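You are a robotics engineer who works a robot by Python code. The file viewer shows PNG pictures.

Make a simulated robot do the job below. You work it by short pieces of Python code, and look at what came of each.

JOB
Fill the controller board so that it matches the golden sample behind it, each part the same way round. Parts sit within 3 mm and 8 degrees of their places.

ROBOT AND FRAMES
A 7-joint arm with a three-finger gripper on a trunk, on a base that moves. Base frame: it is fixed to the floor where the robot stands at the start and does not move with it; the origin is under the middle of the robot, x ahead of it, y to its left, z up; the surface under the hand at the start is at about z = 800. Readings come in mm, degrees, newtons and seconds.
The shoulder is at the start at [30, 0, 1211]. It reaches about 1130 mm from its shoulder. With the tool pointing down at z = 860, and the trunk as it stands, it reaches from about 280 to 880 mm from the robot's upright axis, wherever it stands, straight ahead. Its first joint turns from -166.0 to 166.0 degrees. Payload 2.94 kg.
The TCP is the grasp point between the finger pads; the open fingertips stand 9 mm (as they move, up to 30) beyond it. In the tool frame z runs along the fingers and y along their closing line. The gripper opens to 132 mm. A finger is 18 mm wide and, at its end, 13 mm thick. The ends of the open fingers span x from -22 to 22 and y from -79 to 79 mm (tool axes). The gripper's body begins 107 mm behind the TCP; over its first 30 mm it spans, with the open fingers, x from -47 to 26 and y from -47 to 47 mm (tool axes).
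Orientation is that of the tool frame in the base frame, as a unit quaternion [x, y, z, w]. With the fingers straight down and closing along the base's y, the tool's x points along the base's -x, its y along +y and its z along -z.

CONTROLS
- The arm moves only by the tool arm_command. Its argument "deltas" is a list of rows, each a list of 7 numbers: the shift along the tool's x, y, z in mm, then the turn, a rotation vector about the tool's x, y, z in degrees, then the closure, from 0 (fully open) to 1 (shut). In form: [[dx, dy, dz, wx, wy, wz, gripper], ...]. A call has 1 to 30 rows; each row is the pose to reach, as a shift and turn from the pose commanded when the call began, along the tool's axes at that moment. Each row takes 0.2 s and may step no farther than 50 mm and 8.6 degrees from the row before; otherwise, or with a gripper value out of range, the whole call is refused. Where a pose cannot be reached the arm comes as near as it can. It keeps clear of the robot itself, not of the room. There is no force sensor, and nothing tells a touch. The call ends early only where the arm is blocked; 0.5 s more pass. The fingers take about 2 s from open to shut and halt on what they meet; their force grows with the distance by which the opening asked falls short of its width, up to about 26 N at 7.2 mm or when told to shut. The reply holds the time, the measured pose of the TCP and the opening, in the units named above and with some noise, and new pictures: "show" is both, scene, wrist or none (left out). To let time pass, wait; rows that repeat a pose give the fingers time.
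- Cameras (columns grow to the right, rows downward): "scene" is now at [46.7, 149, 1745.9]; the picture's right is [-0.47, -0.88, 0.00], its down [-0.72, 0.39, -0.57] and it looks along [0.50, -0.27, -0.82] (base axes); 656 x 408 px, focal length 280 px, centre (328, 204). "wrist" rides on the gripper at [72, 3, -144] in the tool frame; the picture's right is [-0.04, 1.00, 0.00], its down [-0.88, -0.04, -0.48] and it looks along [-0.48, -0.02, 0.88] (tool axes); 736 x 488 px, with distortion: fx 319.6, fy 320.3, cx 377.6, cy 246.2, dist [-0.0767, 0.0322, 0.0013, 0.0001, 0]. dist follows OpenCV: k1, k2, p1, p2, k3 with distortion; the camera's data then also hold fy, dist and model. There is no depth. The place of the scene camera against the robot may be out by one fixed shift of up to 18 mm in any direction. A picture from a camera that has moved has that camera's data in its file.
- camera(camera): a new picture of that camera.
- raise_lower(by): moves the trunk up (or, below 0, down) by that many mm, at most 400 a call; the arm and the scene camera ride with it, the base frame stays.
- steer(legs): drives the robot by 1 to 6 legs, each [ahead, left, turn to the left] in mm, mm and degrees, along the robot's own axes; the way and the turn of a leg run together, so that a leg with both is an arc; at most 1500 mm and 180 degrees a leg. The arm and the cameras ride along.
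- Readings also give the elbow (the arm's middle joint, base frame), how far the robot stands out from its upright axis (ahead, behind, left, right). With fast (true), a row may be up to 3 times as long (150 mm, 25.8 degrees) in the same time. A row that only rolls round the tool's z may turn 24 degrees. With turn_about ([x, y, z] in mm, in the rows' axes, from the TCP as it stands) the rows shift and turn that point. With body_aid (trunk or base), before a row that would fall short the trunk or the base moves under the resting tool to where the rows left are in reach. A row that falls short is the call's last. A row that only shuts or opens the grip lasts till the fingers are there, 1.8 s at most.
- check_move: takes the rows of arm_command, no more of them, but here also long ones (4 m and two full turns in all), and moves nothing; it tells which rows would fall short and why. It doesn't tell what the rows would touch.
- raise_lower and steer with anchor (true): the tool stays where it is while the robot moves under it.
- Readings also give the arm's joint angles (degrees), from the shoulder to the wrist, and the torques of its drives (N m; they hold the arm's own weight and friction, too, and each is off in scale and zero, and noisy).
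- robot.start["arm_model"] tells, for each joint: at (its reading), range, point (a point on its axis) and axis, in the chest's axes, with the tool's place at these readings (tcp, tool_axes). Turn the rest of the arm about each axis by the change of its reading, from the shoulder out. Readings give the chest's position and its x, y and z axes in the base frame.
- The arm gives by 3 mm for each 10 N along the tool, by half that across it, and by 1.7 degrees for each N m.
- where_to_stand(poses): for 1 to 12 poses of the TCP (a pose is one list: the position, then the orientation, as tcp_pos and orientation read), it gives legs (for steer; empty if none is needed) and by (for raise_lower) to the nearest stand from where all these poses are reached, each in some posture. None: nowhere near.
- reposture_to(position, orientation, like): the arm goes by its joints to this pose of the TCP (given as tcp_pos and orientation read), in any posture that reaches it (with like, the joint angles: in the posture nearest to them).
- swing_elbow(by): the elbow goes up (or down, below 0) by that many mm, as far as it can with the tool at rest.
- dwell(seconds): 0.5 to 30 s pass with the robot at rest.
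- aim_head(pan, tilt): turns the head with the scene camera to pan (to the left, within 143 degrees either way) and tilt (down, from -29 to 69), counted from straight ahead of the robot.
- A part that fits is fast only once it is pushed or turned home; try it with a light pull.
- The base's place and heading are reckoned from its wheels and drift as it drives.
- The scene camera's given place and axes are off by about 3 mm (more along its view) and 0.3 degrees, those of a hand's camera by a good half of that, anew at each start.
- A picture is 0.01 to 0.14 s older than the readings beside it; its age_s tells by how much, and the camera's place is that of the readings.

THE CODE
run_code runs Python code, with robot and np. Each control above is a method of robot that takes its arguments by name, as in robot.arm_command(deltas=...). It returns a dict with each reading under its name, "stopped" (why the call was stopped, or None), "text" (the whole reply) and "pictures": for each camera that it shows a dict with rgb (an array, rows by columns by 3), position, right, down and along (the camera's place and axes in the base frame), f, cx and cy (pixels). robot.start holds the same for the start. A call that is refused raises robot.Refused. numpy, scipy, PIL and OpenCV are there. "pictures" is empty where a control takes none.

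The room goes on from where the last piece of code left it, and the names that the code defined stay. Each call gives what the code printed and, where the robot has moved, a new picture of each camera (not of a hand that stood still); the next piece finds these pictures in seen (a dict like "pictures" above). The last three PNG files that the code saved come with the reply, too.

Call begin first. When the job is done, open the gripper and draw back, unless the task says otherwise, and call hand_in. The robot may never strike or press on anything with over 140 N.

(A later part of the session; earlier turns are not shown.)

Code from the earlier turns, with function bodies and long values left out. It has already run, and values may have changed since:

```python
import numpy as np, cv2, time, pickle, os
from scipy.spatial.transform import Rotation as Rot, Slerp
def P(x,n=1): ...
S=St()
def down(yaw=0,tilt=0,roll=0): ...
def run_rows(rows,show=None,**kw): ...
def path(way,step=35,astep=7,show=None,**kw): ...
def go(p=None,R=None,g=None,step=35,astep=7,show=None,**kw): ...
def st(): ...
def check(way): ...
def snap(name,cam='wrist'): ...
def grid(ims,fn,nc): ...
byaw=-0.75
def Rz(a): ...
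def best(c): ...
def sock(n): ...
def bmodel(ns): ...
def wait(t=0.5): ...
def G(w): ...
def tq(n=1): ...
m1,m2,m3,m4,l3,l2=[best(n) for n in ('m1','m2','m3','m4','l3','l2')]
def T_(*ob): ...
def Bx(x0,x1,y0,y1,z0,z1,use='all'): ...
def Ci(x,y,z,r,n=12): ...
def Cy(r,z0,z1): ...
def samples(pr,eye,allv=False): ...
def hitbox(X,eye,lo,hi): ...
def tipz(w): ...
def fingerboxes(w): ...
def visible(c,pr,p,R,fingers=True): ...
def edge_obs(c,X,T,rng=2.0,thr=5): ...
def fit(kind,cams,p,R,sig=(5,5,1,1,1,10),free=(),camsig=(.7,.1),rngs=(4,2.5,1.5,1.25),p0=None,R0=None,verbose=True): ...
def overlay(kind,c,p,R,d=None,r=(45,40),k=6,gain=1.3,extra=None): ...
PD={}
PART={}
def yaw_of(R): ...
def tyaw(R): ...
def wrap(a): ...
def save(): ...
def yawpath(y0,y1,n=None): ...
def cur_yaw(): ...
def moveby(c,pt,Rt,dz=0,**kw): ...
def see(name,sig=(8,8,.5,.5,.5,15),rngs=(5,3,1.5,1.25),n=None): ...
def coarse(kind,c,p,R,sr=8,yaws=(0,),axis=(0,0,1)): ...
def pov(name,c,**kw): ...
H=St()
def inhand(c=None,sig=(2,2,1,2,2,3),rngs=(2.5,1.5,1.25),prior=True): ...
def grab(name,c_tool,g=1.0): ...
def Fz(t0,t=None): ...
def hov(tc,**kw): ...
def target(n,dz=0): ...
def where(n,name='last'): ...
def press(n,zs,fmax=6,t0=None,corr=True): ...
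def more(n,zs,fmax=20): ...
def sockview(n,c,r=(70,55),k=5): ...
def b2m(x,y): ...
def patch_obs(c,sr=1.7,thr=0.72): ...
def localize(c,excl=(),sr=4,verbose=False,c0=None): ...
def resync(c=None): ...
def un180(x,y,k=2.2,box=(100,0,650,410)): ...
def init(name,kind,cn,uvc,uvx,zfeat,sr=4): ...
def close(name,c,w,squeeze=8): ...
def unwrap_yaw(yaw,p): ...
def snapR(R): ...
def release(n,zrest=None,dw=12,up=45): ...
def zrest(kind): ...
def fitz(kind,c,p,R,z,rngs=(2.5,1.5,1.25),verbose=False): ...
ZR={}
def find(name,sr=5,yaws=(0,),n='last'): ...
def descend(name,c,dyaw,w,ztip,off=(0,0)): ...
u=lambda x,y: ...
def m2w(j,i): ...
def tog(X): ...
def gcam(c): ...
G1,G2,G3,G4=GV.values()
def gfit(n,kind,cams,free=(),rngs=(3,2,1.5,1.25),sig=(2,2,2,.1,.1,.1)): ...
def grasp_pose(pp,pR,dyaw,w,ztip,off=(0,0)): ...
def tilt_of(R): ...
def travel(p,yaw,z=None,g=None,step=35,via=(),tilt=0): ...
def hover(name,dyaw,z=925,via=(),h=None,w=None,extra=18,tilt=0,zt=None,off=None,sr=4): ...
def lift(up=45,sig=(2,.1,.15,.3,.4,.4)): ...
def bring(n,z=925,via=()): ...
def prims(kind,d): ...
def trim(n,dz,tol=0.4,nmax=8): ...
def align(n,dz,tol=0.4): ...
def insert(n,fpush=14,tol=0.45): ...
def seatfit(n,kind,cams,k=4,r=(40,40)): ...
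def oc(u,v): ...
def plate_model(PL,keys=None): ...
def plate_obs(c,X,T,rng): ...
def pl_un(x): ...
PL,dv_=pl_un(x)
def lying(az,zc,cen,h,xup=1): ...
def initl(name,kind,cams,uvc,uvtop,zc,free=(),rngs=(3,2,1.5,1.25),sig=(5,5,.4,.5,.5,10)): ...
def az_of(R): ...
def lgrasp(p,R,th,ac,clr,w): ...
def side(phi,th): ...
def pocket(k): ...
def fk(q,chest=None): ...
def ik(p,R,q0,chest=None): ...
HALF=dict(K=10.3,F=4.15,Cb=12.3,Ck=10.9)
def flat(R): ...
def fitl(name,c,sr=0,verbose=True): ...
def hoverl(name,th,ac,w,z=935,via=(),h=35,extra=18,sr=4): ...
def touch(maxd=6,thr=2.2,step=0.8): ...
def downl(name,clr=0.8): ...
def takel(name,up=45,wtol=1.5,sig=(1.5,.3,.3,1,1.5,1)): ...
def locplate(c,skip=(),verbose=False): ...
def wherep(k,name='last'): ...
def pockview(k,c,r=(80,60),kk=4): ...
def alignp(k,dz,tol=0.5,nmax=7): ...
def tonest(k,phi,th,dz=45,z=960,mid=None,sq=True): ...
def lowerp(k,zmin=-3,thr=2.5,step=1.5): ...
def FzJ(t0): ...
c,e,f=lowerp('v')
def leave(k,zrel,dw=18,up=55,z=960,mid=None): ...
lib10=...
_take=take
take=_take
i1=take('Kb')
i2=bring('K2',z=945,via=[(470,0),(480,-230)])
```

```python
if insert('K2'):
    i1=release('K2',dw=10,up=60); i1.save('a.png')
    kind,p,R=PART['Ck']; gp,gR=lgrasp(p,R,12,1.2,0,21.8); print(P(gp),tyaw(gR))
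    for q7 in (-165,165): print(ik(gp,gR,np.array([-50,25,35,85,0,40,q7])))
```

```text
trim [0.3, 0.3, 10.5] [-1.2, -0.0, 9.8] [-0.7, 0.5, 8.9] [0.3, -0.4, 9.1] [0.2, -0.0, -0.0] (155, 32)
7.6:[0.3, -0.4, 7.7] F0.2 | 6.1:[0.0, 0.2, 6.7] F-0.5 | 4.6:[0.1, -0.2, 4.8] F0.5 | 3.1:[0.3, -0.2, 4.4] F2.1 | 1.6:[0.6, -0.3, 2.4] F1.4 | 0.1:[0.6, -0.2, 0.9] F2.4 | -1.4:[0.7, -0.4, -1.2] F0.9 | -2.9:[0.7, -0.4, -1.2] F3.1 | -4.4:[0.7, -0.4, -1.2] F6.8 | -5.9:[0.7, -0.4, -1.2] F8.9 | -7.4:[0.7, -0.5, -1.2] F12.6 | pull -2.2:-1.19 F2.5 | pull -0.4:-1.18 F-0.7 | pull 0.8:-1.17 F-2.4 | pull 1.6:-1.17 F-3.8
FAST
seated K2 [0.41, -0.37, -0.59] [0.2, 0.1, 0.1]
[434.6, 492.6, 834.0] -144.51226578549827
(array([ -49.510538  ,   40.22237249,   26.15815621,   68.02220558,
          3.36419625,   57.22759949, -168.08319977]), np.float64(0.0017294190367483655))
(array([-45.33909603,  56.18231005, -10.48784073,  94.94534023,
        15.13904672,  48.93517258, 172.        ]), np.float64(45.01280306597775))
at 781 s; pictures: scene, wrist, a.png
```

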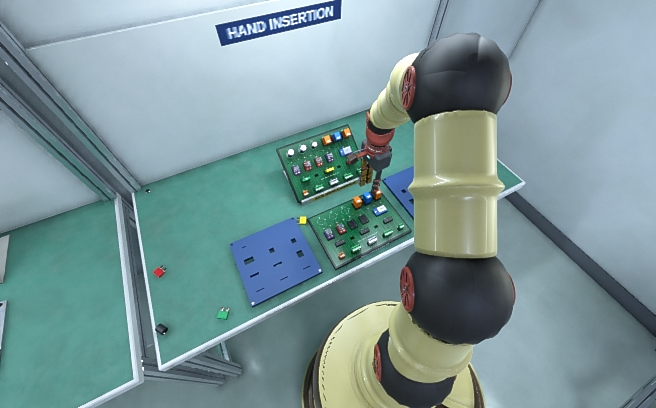

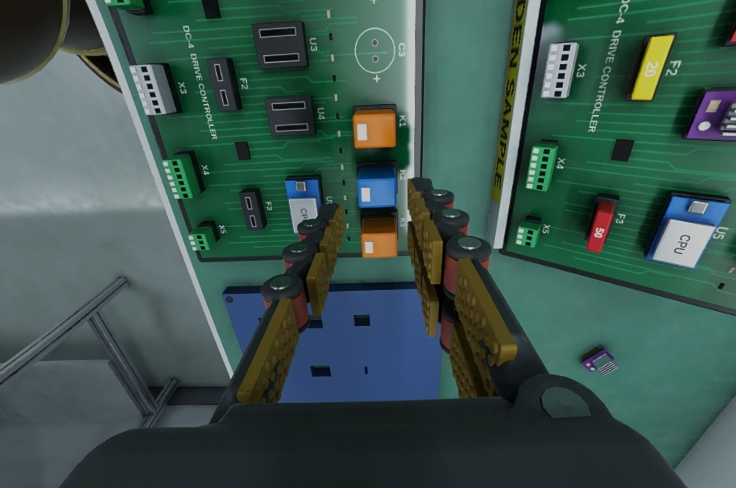

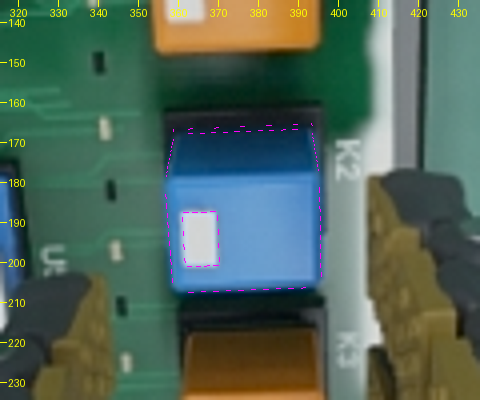

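```python
i=hoverl('Fg',6,-2,28,z=940,via=[(450,0)],h=28,extra=16); i.save('a.png')
```

```text
t 787.3 p [366.0, 329.6, 858.3] err ([-2.4, -1.2, -2.3], [-0.27, 0.08, -0.15]) w 44.2 q [-48.0, 8.0, 40.0, 102.0, -13.0, 28.0, 94.0] elb [184.9, 169.7, 1467.7]
  Fg [385.37, 316.83, 805.75] az 146.63
at 787 s; pictures: scene, wrist, a.png
```

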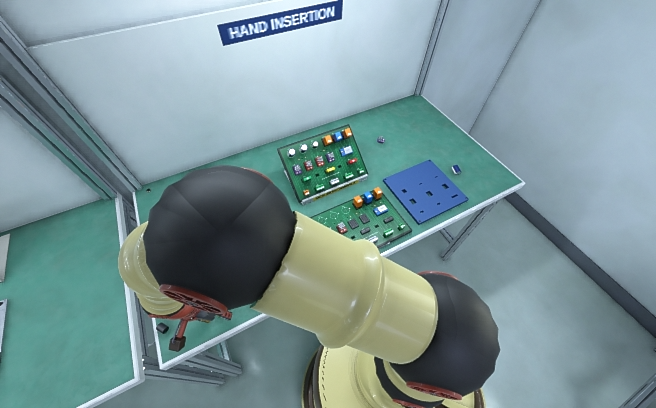

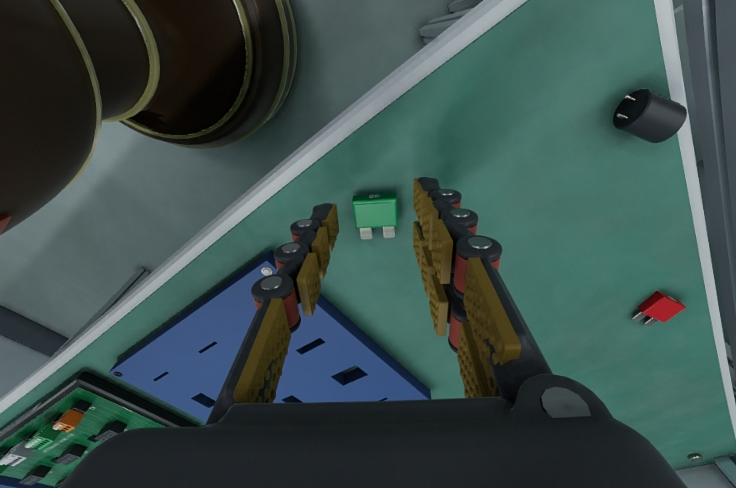

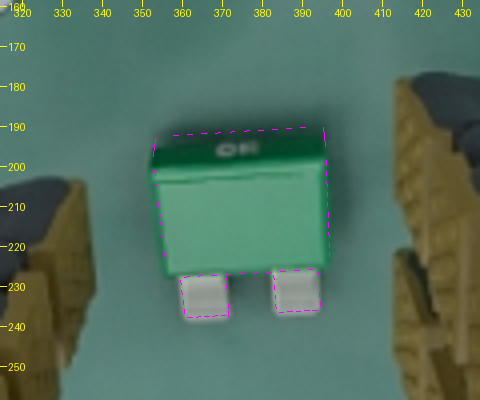

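```python
i1=downl('Fg',clr=0.4); i2=takel('Fg',up=60,sig=(1.5,.15,.3,1,1.5,1)); grid([i1,i2],'a.png',2)
```

```text
Fg [385.97, 317.67, 805.76] az 147.59
  off [-0.5, -0.58, -0.48] 0.66
  touch [-0.5, -0.7, -0.2, -0.2, -0.0, -0.1, 1.4, 2.7]
  table felt 5.27 below; expected 3.59
  Fg [386.52, 317.62, 805.76] az 146.95
  width 28.7 expected in hand [-21.68, -0.31, 30.06]
F p [-22.28, -0.5, 29.85] rpy [-147.76, 88.53, -147.65] n 86 inl 0.67 
  w 28.7
at 804 s; pictures: scene, wrist, a.png
```

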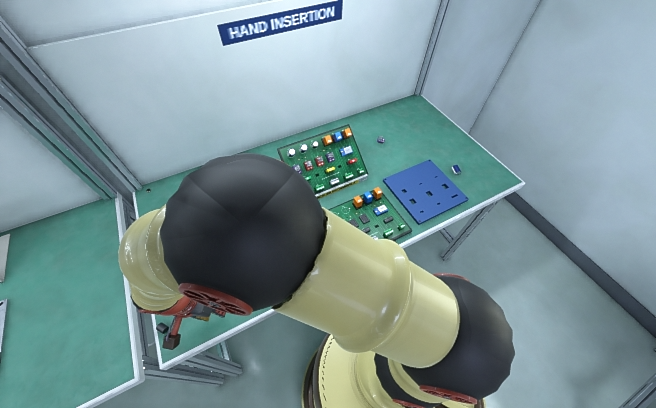

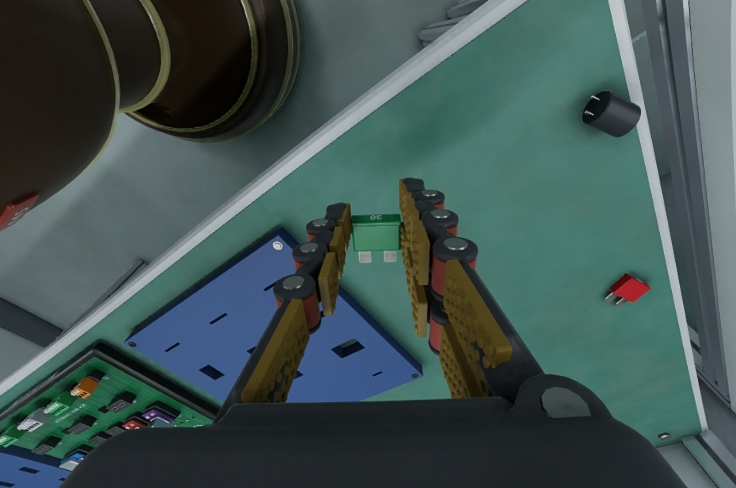

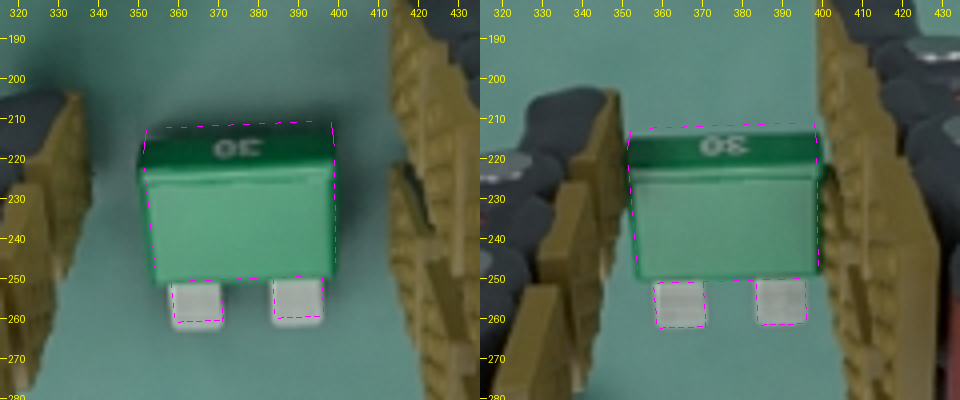

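```python
_prims3=prims
def prims(kind,d):
    if kind=='F':
        a=Bx(-d['hx'],d['hx'],-d['hy'],d['hy'],0,d['cz']-.01,'sil'); b=Bx(-d['cx'],d['cx'],-d['cy'],d['cy'],d['cz'],d['h'],'sil'); b['n']=6; b['use']='cap'
        L=[a]+[Bx(-.5,.5,y-d['bw'],y+d['bw'],-d['pl'],0,'sil') for y in(-d['by'],d['by'])]+[b]
        for x in L[1:3]: x['n']=4
        return L
    return _prims3(kind,d)
_samples=samples
def samples(pr,eye,allv=False):
    pr2=[dict(b,use='sil') if b.get('use')=='cap' else b for b in pr]
    X,T,V,I=_samples(pr2,eye,allv)
    for k,b in enumerate(pr):
        if b.get('use')=='cap':
            V&=~((I==k)&(X[:,2]<b['lo'][2]+.01)); V&=~((I==0)&(X[:,2]>pr[0]['hi'][2]-.005))
    return X,T,V,I
PD['F'].update(hx=3.9,hy=13.8,cx=4.3,cy=14.3,cz=19,h=22,by=8,bw=3.95,pl=10.5)
p,R=lying(145.5,805.8,np.array([387.9,316.9,0]),0)
p,R,d,cs=fit('F',[m4,l2,m3,m1,best('hand') if False else H.c],p,R,sig=(5,5,1,.7,.7,5),free=('hx','hy','cx','cy','h','pl','bw','by'),rngs=(2.5,1.5,1.25),camsig=(1.2,.12))
ims=[overlay('F',c,p,R,d,r=(40,40),k=4) for c in cs]
PD['F']=d
p2,R2,d2,cs=fit('F',[G1,G2,G3,G4],sock('F2')+[0,0,.3],Rz(byaw),sig=(.3,.3,.3,.1,.1,.1),camsig=(.15,.03),free=('hx','hy','cx','cy','h'),rngs=(2,1.5,1.25))
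ims+=[overlay('F',c,p2,R2,d2,r=(40,40),k=4) for c in cs[:3]]
grid(ims,'a.png',4)
```

```text
F p [388.49, 316.38, 805.37] rpy [138.2, -89.39, -171.3] n 463 inl 0.76 {'hx': 3.29, 'hy': 13.4, 'cx': 3.29, 'cy': 14.32, 'h': 21.63, 'pl': 10.45, 'bw': 3.87, 'by': 7.97}
F p [412.89, -186.29, 829.22] rpy [-0.05, -0.07, -0.77] n 229 inl 0.9 {'hx': 4.04, 'hy': 13.96, 'cx': 4.32, 'cy': 14.13, 'h': 21.99}
at 804 s; pictures: a.png
```

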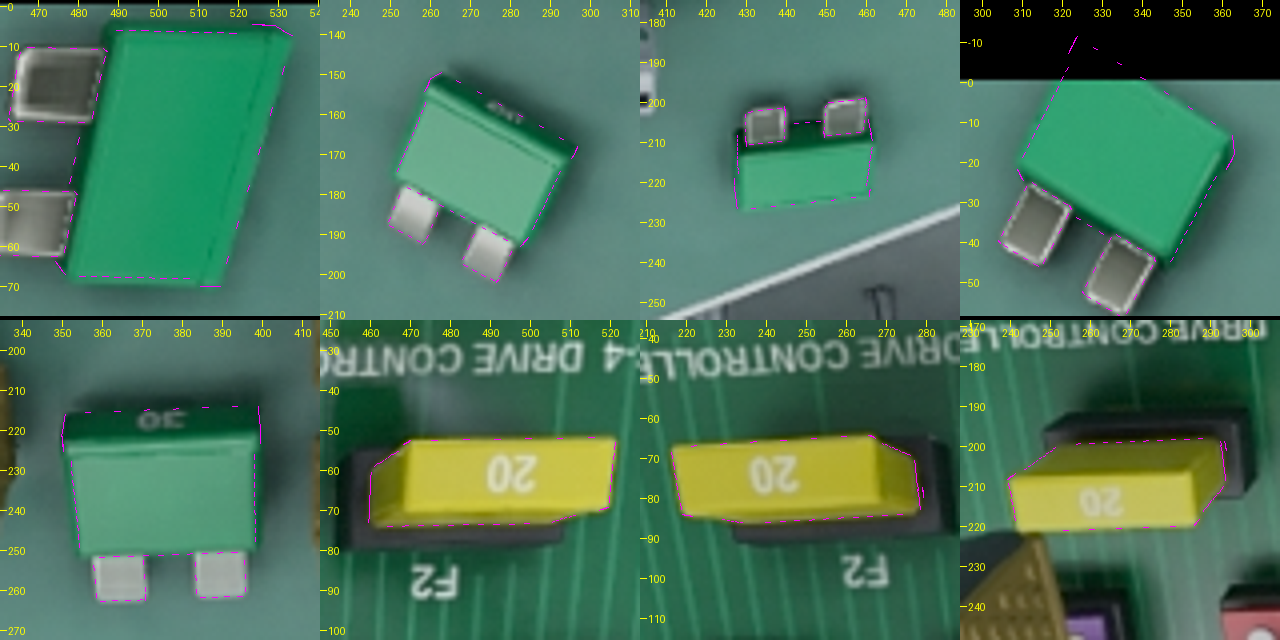

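```python
PD['F'].update(hx=3.7,hy=13.75,cx=3.85,cy=14.3,h=21.8,pl=10.5,bw=3.9,by=8); HALF['F']=4.2
H.R=H.R0.copy(); H.sig=(1.5,.15,.6,.5,.7,.5); tc=inhand(sig=H.sig); print(P(H.R,3)); i1=hov(tc,r=(60,50),k=4)
phi=PL['yaw']; Rs=side(phi,6); pt=pocket('f1')-Rs@H.p; m=np.array([450,260,950.]); y1=unwrap_yaw(phi+180,m); print(y1,P(pt))
q=np.array([-30,10,40,95,0,40,-150.])
for s in np.linspace(0,1,9):
    q,e=ik(m+(pt+[0,0,70]-m)*s,down(y1,84*s),q); print(P(q,0),round(e,1),P(fk(q)[0][5],0),P(fk(q)[0][3],0))
i1.save('a.png')
```

```text
F p [-23.22, -0.45, 31.42] rpy [173.62, 86.12, 174.51] n 88 inl 0.78 
[[-0.067, -0.015, 0.998], [0.006, 1.0, 0.016], [-0.998, 0.008, -0.067]]
179.02944485951784 [367.1, 197.3, 841.0]
[-31.0, 3.0, 38.0, 98.0, 0.0, 41.0, -148.0] 0.0 [450.0, 260.0, 1218.0] [190.0, 103.0, 1501.0]
[-35.0, -5.0, 43.0, 104.0, -12.0, 30.0, -135.0] 0.0 [391.0, 253.0, 1209.0] [154.0, 91.0, 1509.0]
[-39.0, -17.0, 56.0, 104.0, -34.0, 24.0, -111.0] 0.0 [333.0, 246.0, 1190.0] [113.0, 72.0, 1496.0]
[-43.0, -35.0, 76.0, 100.0, -56.0, 26.0, -87.0] 0.0 [279.0, 239.0, 1164.0] [66.0, 40.0, 1459.0]
[-49.0, -51.0, 92.0, 99.0, -73.0, 32.0, -68.0] 0.0 [229.0, 232.0, 1130.0] [31.0, 7.0, 1417.0]
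[-55.0, -53.0, 95.0, 104.0, -93.0, 41.0, -45.0] 0.0 [186.0, 224.0, 1089.0] [32.0, 8.0, 1408.0]
[-61.0, -45.0, 95.0, 106.0, -105.0, 54.0, -26.0] 0.0 [149.0, 217.0, 1042.0] [50.0, 41.0, 1405.0]
[-66.0, -32.0, 95.0, 105.0, -109.0, 69.0, -11.0] 0.0 [121.0, 210.0, 992.0] [70.0, 97.0, 1388.0]
[-70.0, -16.0, 95.0, 101.0, -109.0, 84.0, -0.0] 0.0 [101.0, 202.0, 939.0] [85.0, 161.0, 1352.0]
at 804 s; pictures: a.png
```

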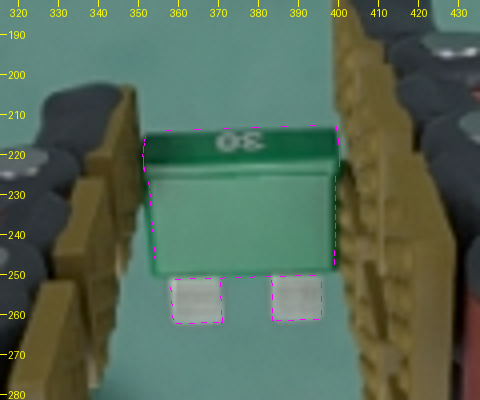

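```python
def tonest(k,phi,th,dz=45,z=960,mid=None,mid2=None,sq=True):
    Rs=side(phi,th); Rp=Rs@H.R; y=yaw_of(Rp); y=PL['yaw']+90*round((y-PL['yaw'])/90) if sq else y; H.Rn=Rz(y); Rt=H.Rn@H.R.T; pt=pocket(k)-Rt@H.p
    m=np.r_[pt[:2] if mid is None else mid,z]; y1=unwrap_yaw(phi+180,m); m2=np.r_[pt[:2] if mid2 is None else mid2,pt[2]+dz+25]
    travel(m,y1,z=z,tilt=0)
    way=[(m+(m2-m)*s,down(y1,(90-th)*s)) for s in (.25,.5,.75,1)]+[(pt+[0,0,dz+10],Rt),(pt+[0,0,dz],Rt)]
    tx=check(way); assert 'every row' in tx,tx
    path(way,step=20,astep=5); wait(1); st()
    tc=inhand(sig=H.sig); c,e,a=wherep(k); print(P(e,2),P(a,1),c['n']); return pockview(k,c)
H.R0=Rot.from_euler('y',-5,degrees=True).as_matrix().T@np.array([[0,0,1],[0,1,0],[-1,0,0.]]); print(P(H.R0,3)); H.R=H.R0.copy(); H.sig=(1.5,.15,.6,.2,.5,.2); H.p0[2]=30.6; tc=inhand(sig=H.sig)
tonest('f1',PL['yaw'],6,mid=(470,330),mid2=(420,320),z=950).save('a.png')
```

```text
[[-0.087, 0.0, 0.996], [0.0, 1.0, 0.0], [-0.996, 0.0, -0.087]]
F p [-23.28, -0.35, 31.51] rpy [178.34, 86.08, 178.83] n 88 inl 0.75 
t 820.2 p [366.7, 198.3, 884.3] err ([0.7, 0.6, -0.7], [-0.26, 0.38, 0.02]) w 28.7 q [-72.0, -8.0, 96.0, 95.0, -107.0, 87.0, 3.0] elb [90.4, 184.3, 1320.5]
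F p [-22.83, -0.36, 29.21] rpy [179.21, 84.86, 179.42] n 83 inl 0.59 
[0.34, -2.68, 45.1] [-0.6, -1.0, -0.3] (102, 106)
at 820 s; pictures: scene, wrist, a.png
```

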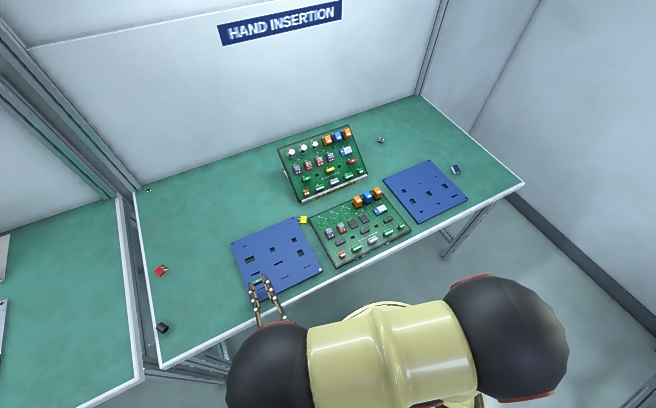

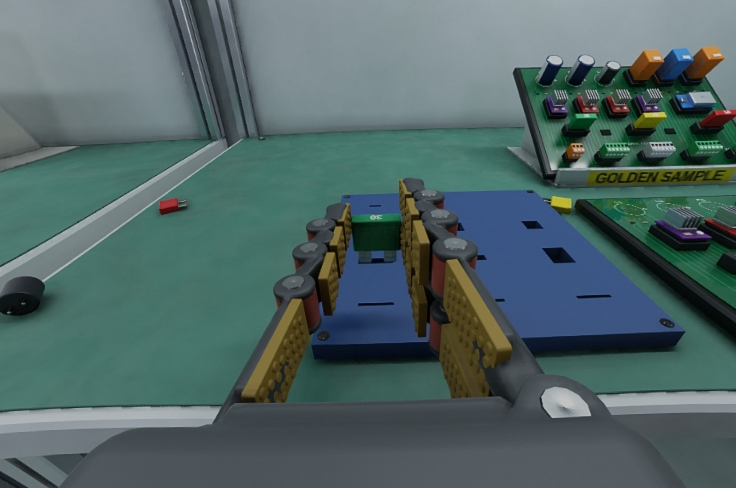

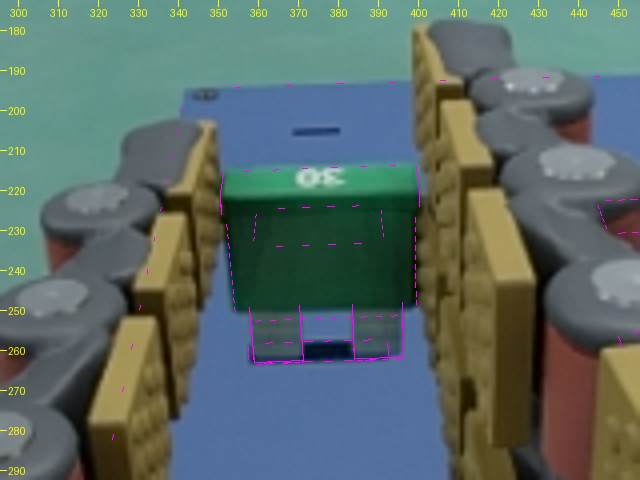

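```python
H.p0[2]=30.3; H.p[2]=30.3; H.sig=(1.5,.15,.05,.2,.3,.2); tc=inhand(sig=H.sig)
c,e=alignp('f1',13.5,tol=0.4); st(); i1=pockview('f1',c,r=(45,40),kk=6)
c,e,f=lowerp('f1',zmin=3.5,thr=2.0,step=1.2); grid([i1,pockview('f1',c,r=(45,40),kk=6)],'a.png',2)
```

```text
F p [-22.22, -0.44, 30.3] rpy [-179.47, 84.81, -179.24] n 72 inl 0.57 
  at [1.44, -2.65, 45.64] [-0.6, -1.0, -0.4] (102, 105)
  at [0.1, -0.02, 13.44] [-0.2, -0.1, 0.0] (133, 148)
t 822.5 p [364.3, 200.9, 850.8] err ([-0.7, 1.0, -2.6], [-0.43, 0.18, 0.03]) w 28.7 q [-72.0, -0.0, 96.0, 90.0, -108.0, 87.0, 6.0] elb [100.3, 207.5, 1291.1]
12.2:[0.6, -0.1, 12.7] F-0.5 | 11.0:[-0.3, -0.3, 11.3] F-0.0 | 9.8:[0.3, -0.2, 10.3] F-0.2 | 8.6:[0.1, 0.0, 8.6] F-0.9 | 7.4:[0.6, 0.1, 7.9] F-0.1 | 6.2:[0.3, 0.2, 6.2] F-2.7 | 5.0:[0.3, 0.2, 5.0] F-0.2 | 3.8:[0.6, 0.2, 4.4] F-0.1 | 2.6:[1.1, 0.2, 2.9] F-0.3
at 832 s; pictures: scene, wrist, a.png
```

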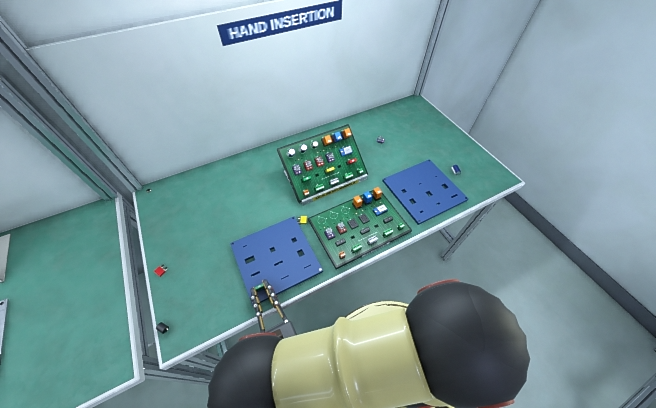

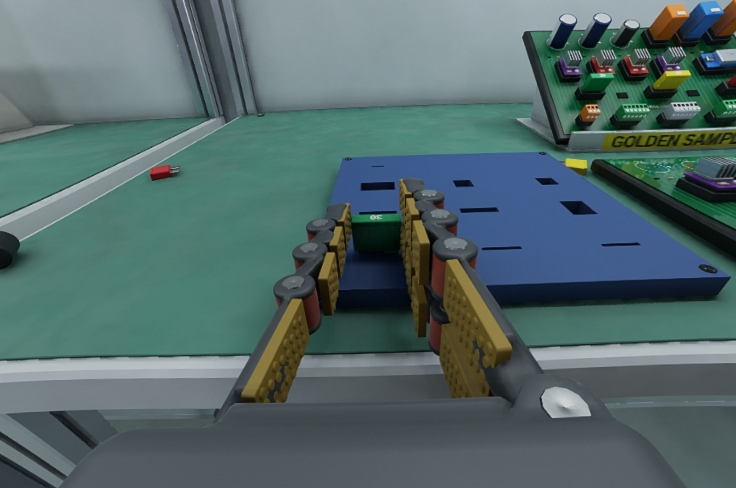

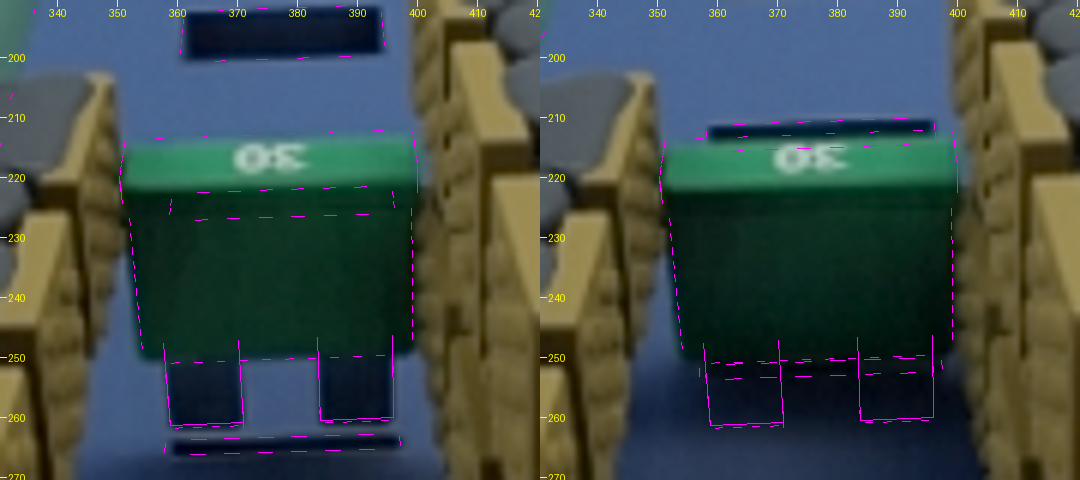

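```python
def leave(k,zrel,dw=18,up=55,z=960,mid=None,mid2=None,dxy=(0,0)):
    go(H.base+[dxy[0],dxy[1],zrel]); w=S.w; run_rows([(S.cp,S.cR,G(x)) for x in (w-4,w-1,w+3,w+8,w+dw)]); wait(0.8)
    c=locplate(snap('last')); p,R,_,_=fit(H.kind,[c],pocket(k),H.Rn,sig=(3,3,.3,1.5,1.5,4),rngs=(2.5,1.5,1.25)); PART[H.name]=(H.kind,p,R); ZR[H.name]=PL['z']; im=overlay(H.kind,c,p,R,r=(60,50),k=4)
    go(S.cp+[0,0,up],step=10); y=tyaw(S.cR); t=float(np.degrees(np.arctan2(S.cR[2,0],-S.cR[2,2]))); p0=S.cp.copy()
    if mid2 is not None: p0=np.r_[mid2,p0[2]+15]
    m=np.r_[p0[:2] if mid is None else mid,z]
    way=[(p0+(m-p0)*s,down(y,t*(1-s))) for s in (0,.25,.5,.75,1)]; tx=check(way); assert 'every row' in tx,tx
    path(way,step=25,astep=6); st(); return im
i1=leave('f1',2.0,mid=(470,330),mid2=(420,320),z=950,dxy=(-0.4,0))
kind,p,R=PART['Fg']; print(yaw_of(R))
if abs(wrap(yaw_of(R)))<90: PART['Fg']=(kind,p,Rz(180)@R)   # text reads upside down: its true x points at me
CAMF=locplate; i2=hover('Fg',-90,z=930,w=8.8,zt=8,h=28,extra=18); grid([i1,i2],'a.png',2)
```

```text
F p [395.35, 196.56, 814.97] rpy [1.25, 2.32, 178.61] n 67 inl 0.79 
t 842.3 p [469.1, 329.3, 947.0] err ([-0.9, -0.7, -3.0], [-0.23, 0.0, -0.14]) w 47.3 q [-37.0, 22.0, 11.0, 106.0, -0.0, 41.0, -142.0] elb [225.7, 146.4, 1503.7]
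178.60818806322376
t 846.8 p [395.3, 196.1, 876.4] err ([0.7, 0.2, -1.9], [-0.4, 0.09, 0.1]) w 27.2 q [-28.0, 13.0, 22.0, 123.0, -1.0, 23.0, -60.0] elb [215.9, 97.6, 1513.1]
F p [395.47, 197.19, 814.62] rpy [0.01, 0.01, 179.2] n 59 inl 0.63
at 847 s; pictures: scene, wrist, a.png
```

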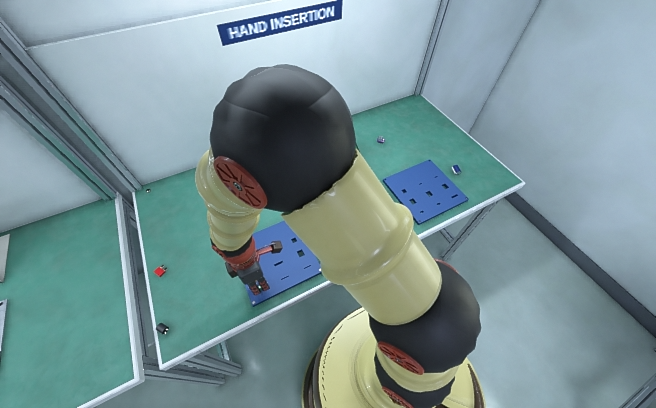

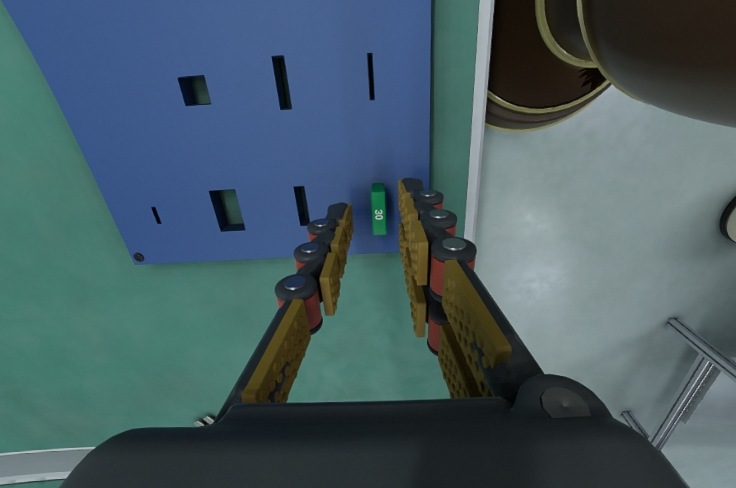

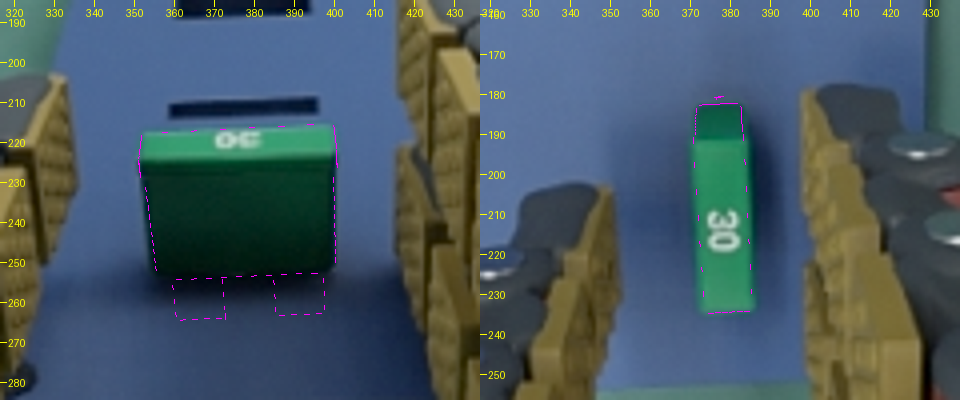

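```python
i1=take('Fg'); CAMF=best; i2=bring('F1',z=935); grid([i1,i2],'a.png',2)
```

```text
off in tool [-0.77, -0.46, -0.33] yaw 0.48
  off in tool [0.48, 0.15, 0.46] yaw 0.42
  width 8.9 expected in hand [-0.34, -0.26, 35.84]
F p [-0.37, -0.48, 35.89] rpy [179.44, 0.19, 90.1] n 49 inl 0.82 
  w 8.9
t 864.0 p [415.0, -91.5, 895.2] err ([0.3, -0.5, -0.1], [-0.32, 0.16, -0.17]) w 8.9 q [13.0, 8.0, 24.0, 123.0, -1.0, 24.0, 78.0] elb [209.2, -41.8, 1521.6]
F p [-0.0, -0.68, 35.84] rpy [179.72, 0.39, 89.61] n 48 inl 0.67 
  at [2.92, -0.33, 29.83] [-0.6, -0.18, 0.2] n (154, 42)
  at [-0.17, 0.21, 13.35] [0.1, 0.06, 0.21] n (133, 42)
  trim [-0.2, 0.2, 13.3] [0.1, 0.1, 0.2] (133, 42)
at 866 s; pictures: scene, wrist, a.png
```

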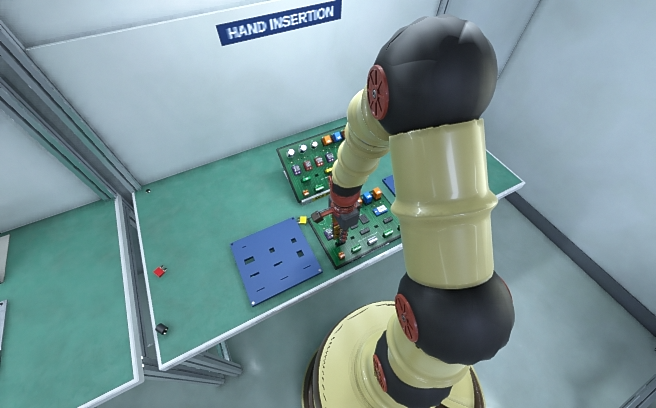

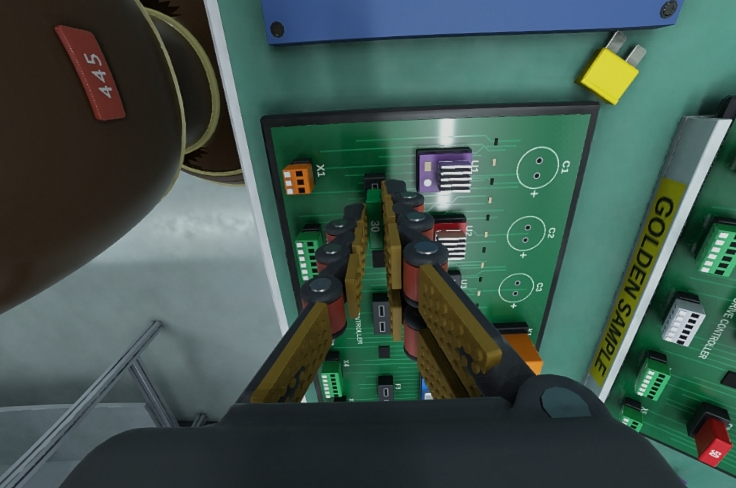

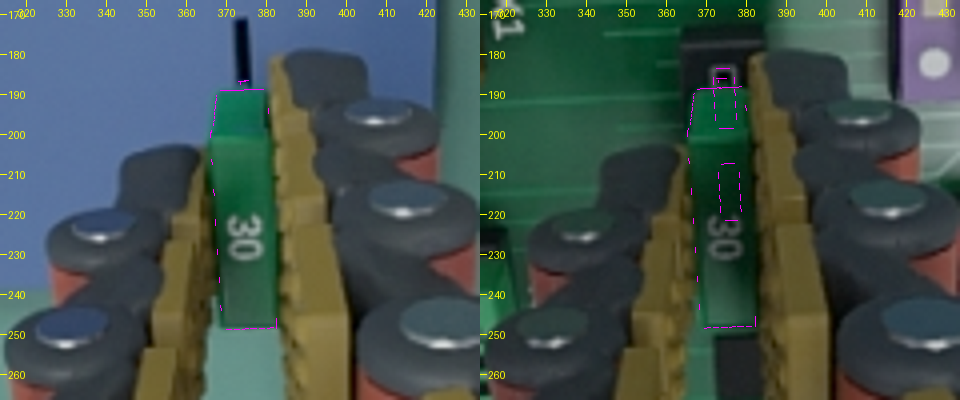

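```python
H.p[1]=-0.5
if insert('F1'):
    i1=release('F1',dw=10,up=55); i2=hoverl('Fr',6,-2,28.7,z=940,via=[(480,200)],h=28,extra=15); grid([i1,i2],'a.png',2)
```

```text
trim [0.0, 0.2, 13.4] [0.1, 0.1, 0.2] (133, 42)
11.9:[-1.0, -0.3, 12.4] F0.6 | 10.4:[-1.3, 0.2, 10.5] F-0.4 | 8.9:[-1.0, -0.1, 9.7] F1.2 | 7.4:[-0.8, -0.2, 9.4] F4.1
BLOCKED HIGH
at 871 s; pictures: scene, wrist
```

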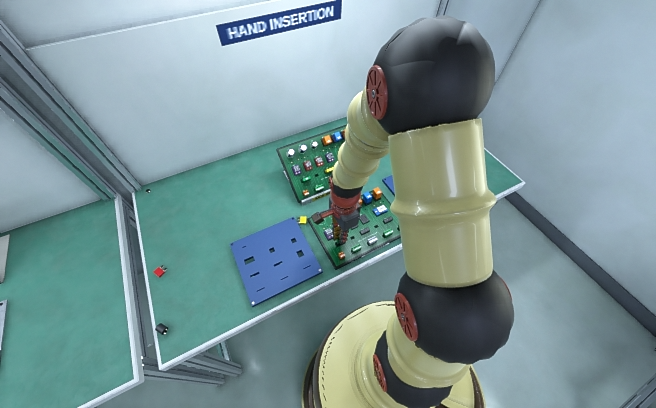

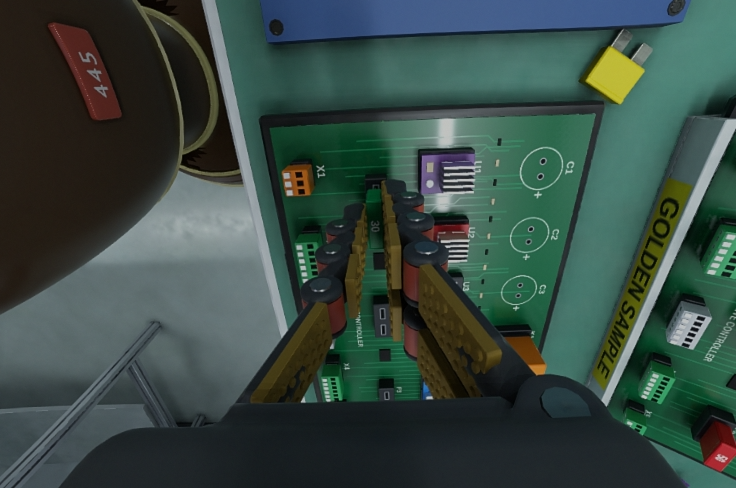

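```python
go(H.base+[0,0,13.5]); wait(0.5)
lib15=r'''
def insert(n,fpush=14,tol=0.45):
    pl=PD[H.kind]['pl']; offs=[]; log=[]
    for dz in (pl+3.5,pl+2.7,pl+2.0):
        c,e,a=where(n); offs.append(S.cp-Rz(byaw)@e); go(np.mean(offs,0)+[0,0,dz]); wait(0.5)
    for i in range(5):
        c,e,a=where(n); offs.append(S.cp-Rz(byaw)@e); log.append(str(P(e,1)))
        if np.abs(e[:2]).max()<0.6: break
        go(np.mean(offs[-4:],0)+[0,0,pl+2+0.6*(i%2==0)]); wait(0.5)
    else: print(log,'NOT ALIGNED'); return False
    t0=tq(2); H.t0=t0; H.base=np.mean(offs[-4:],0); z=e[2]; f=0
    while True:
        z-=1.5; go(H.base+[0,0,z]); wait(0.5); f=Fz(t0); c,e,a=where(n); log.append('%.1f:%s F%.1f'%(z,P(e,1),f))
        if e[2]>pl+.3 and f<1.5: offs.append(S.cp-Rz(byaw)@e); H.base[:2]=np.mean(offs[-4:],0)[:2]
        if f>3.5 and e[2]>2.8: print(' | '.join(log)); print('BLOCKED HIGH'); return False
        if f>fpush or z<-8: break
    H.zrest=e[2]
    for z in (e[2]-1,e[2]+.8,e[2]+2.0,e[2]+2.8):
        go(H.base+[0,0,z]); wait(0.5); f=Fz(t0); c,e2,a=where(n); log.append('pull %.1f:%.2f F%.1f'%(z,e2[2],f))
        if f<-3.5: break
    print(' | '.join(log)); ok=(e2[2]-e[2]<0.5) and f<-2.5; print('FAST' if ok else 'NOT FAST'); return ok
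'''
open('lib15.py','w').write(lib15); exec(lib15)
tc=inhand(sig=H.sig); H.p[1]=-0.5
if insert('F1'):
    i1=release('F1',dw=10,up=55); i2=hoverl('Fr',6,-2,28.7,z=940,via=[(480,200)],h=28,extra=15); grid([i1,i2],'a.png',2)
```

```text
F p [-0.02, -0.68, 35.82] rpy [179.85, 0.4, 89.63] n 49 inl 0.8 
[0.3, -0.4, 12.6] | 11.1:[0.4, 0.2, 11.2] F-0.2 | 9.6:[-0.0, 0.0, 9.8] F-0.8 | 8.1:[-0.1, 0.2, 8.0] F-0.7 | 6.6:[-0.1, 0.4, 6.5] F-0.4 | 5.1:[-0.2, 0.3, 4.9] F-1.6 | 3.6:[-0.1, 0.4, 3.6] F0.2 | 2.1:[-0.2, 0.3, 2.2] F-1.5 | 0.6:[-0.1, 0.4, 0.7] F0.3 | -0.9:[-0.1, 0.3, -0.4] F1.7 | -2.4:[-0.1, 0.3, -0.4] F6.3 | -3.9:[-0.1, 0.3, -0.4] F8.7 | -5.4:[-0.1, 0.2, -0.5] F13.8 | -6.9:[-0.1, 0.3, -0.5] F14.6 | pull -1.5:-0.46 F1.8 | pull 0.3:-0.49 F-2.1 | pull 1.5:-0.46 F-5.8
FAST
seated F1 [0.18, -0.29, -2.65] [-1.1, -0.1, 2.9]
t 901.2 p [592.1, 478.4, 861.6] err ([-3.1, 2.9, 1.0], [0.23, 0.07, 0.04]) w 43.2 q [-42.0, 49.0, 12.0, 67.0, -7.0, 54.0, 110.0] elb [313.5, 257.3, 1353.8]
  Fr [605.73, 455.15, 805.8] az 117.82
at 901 s; pictures: scene, wrist, a.png
```

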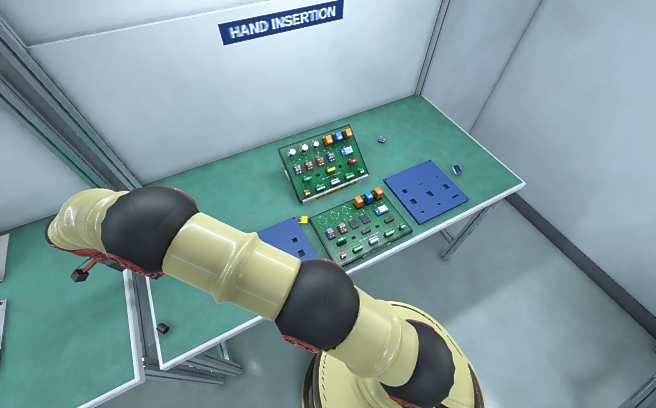

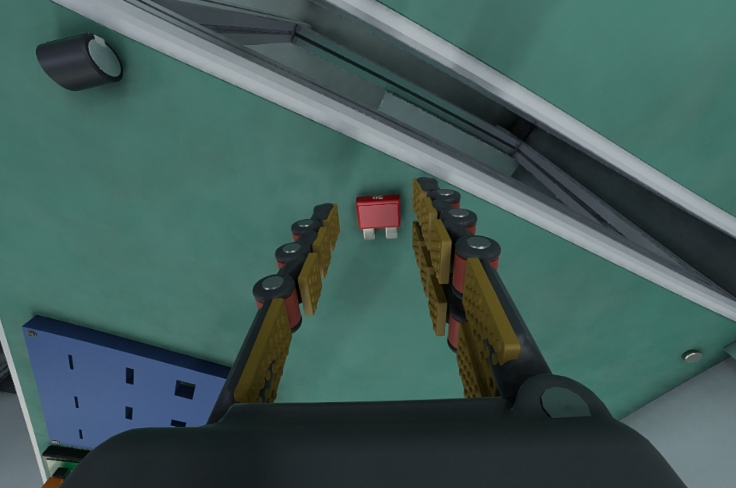

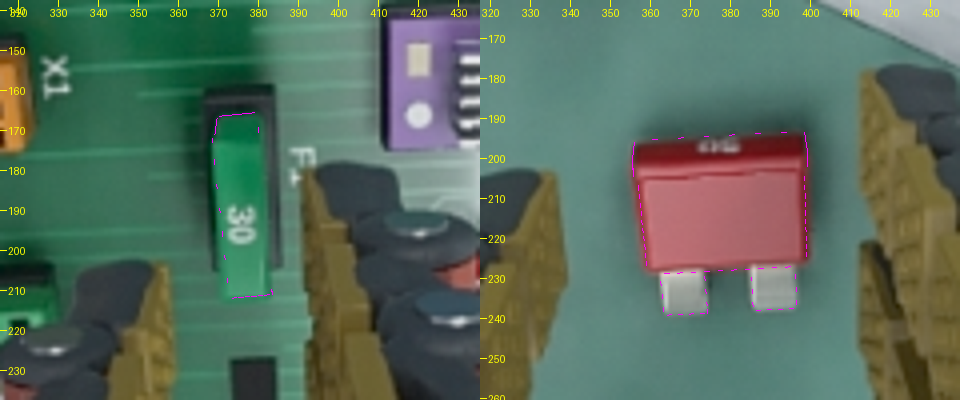

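```python
i1=downl('Fr',clr=0.4); i1.save('a.png')
```

```text
Fr [605.42, 455.34, 805.8] az 118.0
  off [-0.3, 0.9, 0.83] 0.12
  Fr [605.38, 455.37, 805.79] az 118.19
  off [-0.04, -0.21, -0.37] 0.36
  touch [-0.3, 0.0, 0.2, -0.0, 0.0, 0.1, 0.8, 2.5]
  table felt 5.37 below; expected 3.49
  Fr [605.94, 453.35, 805.79] az 117.83
at 914 s; pictures: scene, wrist, a.png
```

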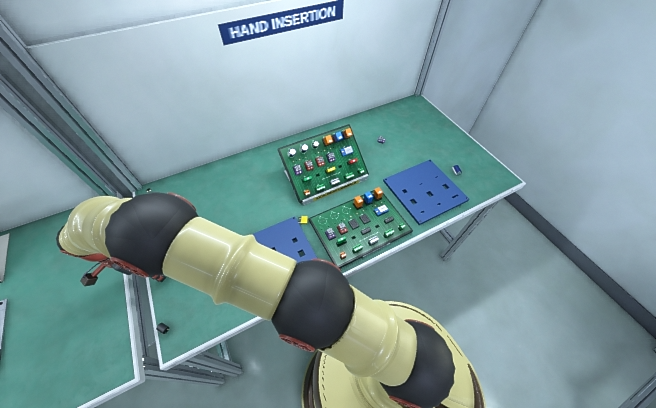

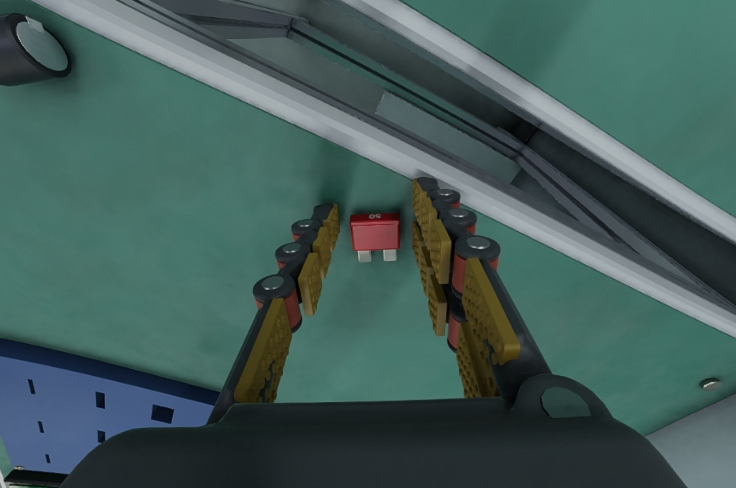

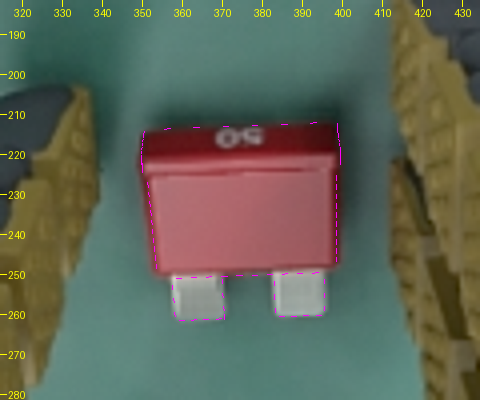

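```python
def fuse_inhand():
    H.R0=Rot.from_euler('y',5,degrees=True).as_matrix()@np.array([[0,0,1],[0,1,0],[-1,0,0.]]); H.R=H.R0.copy(); H.p[2]=H.p0[2]=30.3; H.sig=(1.5,.15,.05,.2,.4,.2); return inhand(sig=H.sig)
i1=takel('Fr',up=60,sig=(1.5,.15,.3,1,1.5,1)); print(P(H.R,2)); fuse_inhand()
i2=tonest('f1',PL['yaw'],6,mid=(470,330),mid2=(420,320),z=950)
c,e=alignp('f1',13.5,tol=0.4); grid([i1,pockview('f1',c,r=(45,40),kk=5)],'a.png',2)
```

```text
width 28.9 expected in hand [-22.05, -0.77, 30.15]
F p [-21.72, -0.36, 30.41] rpy [155.93, 87.22, 156.38] n 88 inl 0.66 
  w 28.9
[[-0.04, -0.01, 1.0], [0.02, 1.0, 0.01], [-1.0, 0.02, -0.04]]
F p [-21.85, -0.49, 30.29] rpy [179.76, 85.23, 179.96] n 84 inl 0.46 
t 935.8 p [365.2, 198.0, 886.0] err ([-2.3, 0.7, 2.1], [0.15, 0.0, -0.16]) w 28.9 q [-71.0, -9.0, 96.0, 96.0, -108.0, 86.0, 3.0] elb [92.4, 181.4, 1322.3]
F p [-21.42, -0.56, 30.29] rpy [-179.85, 85.29, -179.76] n 72 inl 0.53 
[1.69, -2.59, 47.45] [-0.1, 0.1, -0.3] (99, 101)
  at [1.66, -2.57, 47.5] [-0.1, 0.1, -0.3] (99, 101)
  at [-0.19, 0.95, 13.38] [-0.0, 0.1, 0.1] (129, 134)
  at [-0.21, 0.06, 13.7] [-0.0, 0.0, 0.1] (131, 137)
at 939 s; pictures: scene, wrist, a.png
```

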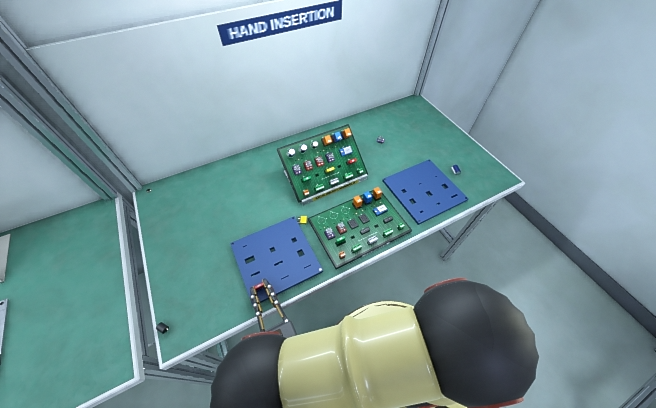

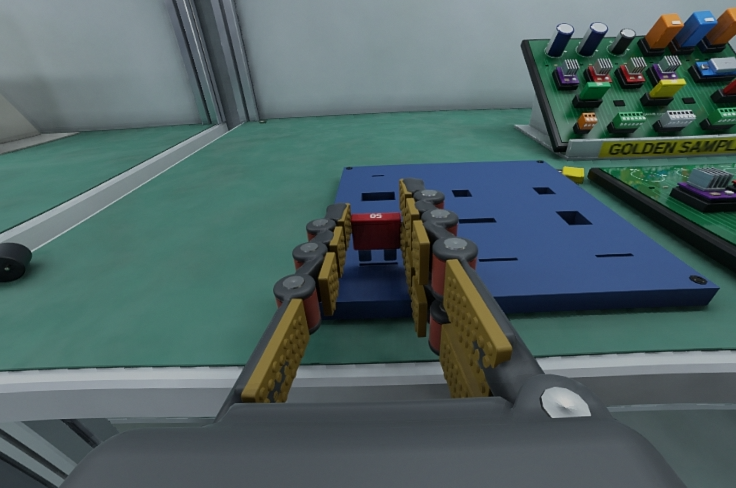

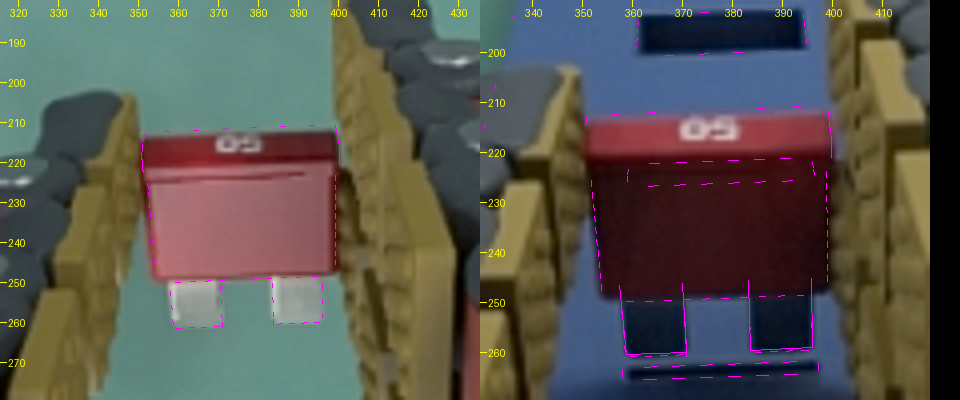

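```python
c,e,f=lowerp('f1',zmin=3.5,thr=2.0,step=1.2)
if e[2]<5:
    i1=leave('f1',2.0,mid=(470,330),mid2=(420,320),z=950)
    kind,p,R=PART['Fr']
    if abs(wrap(yaw_of(R)))<90: PART['Fr']=(kind,p,Rz(180)@R)
    CAMF=locplate; i2=hover('Fr',-90,z=930,w=8.8,zt=8,h=28,extra=18); grid([i1,i2],'a.png',2)
```

```text
12.5:[0.2, 0.0, 13.1] F0.5 | 11.3:[0.1, -0.9, 11.4] F0.6 | 10.1:[-0.5, -0.4, 10.5] F3.2
at 942 s; pictures: scene, wrist
```

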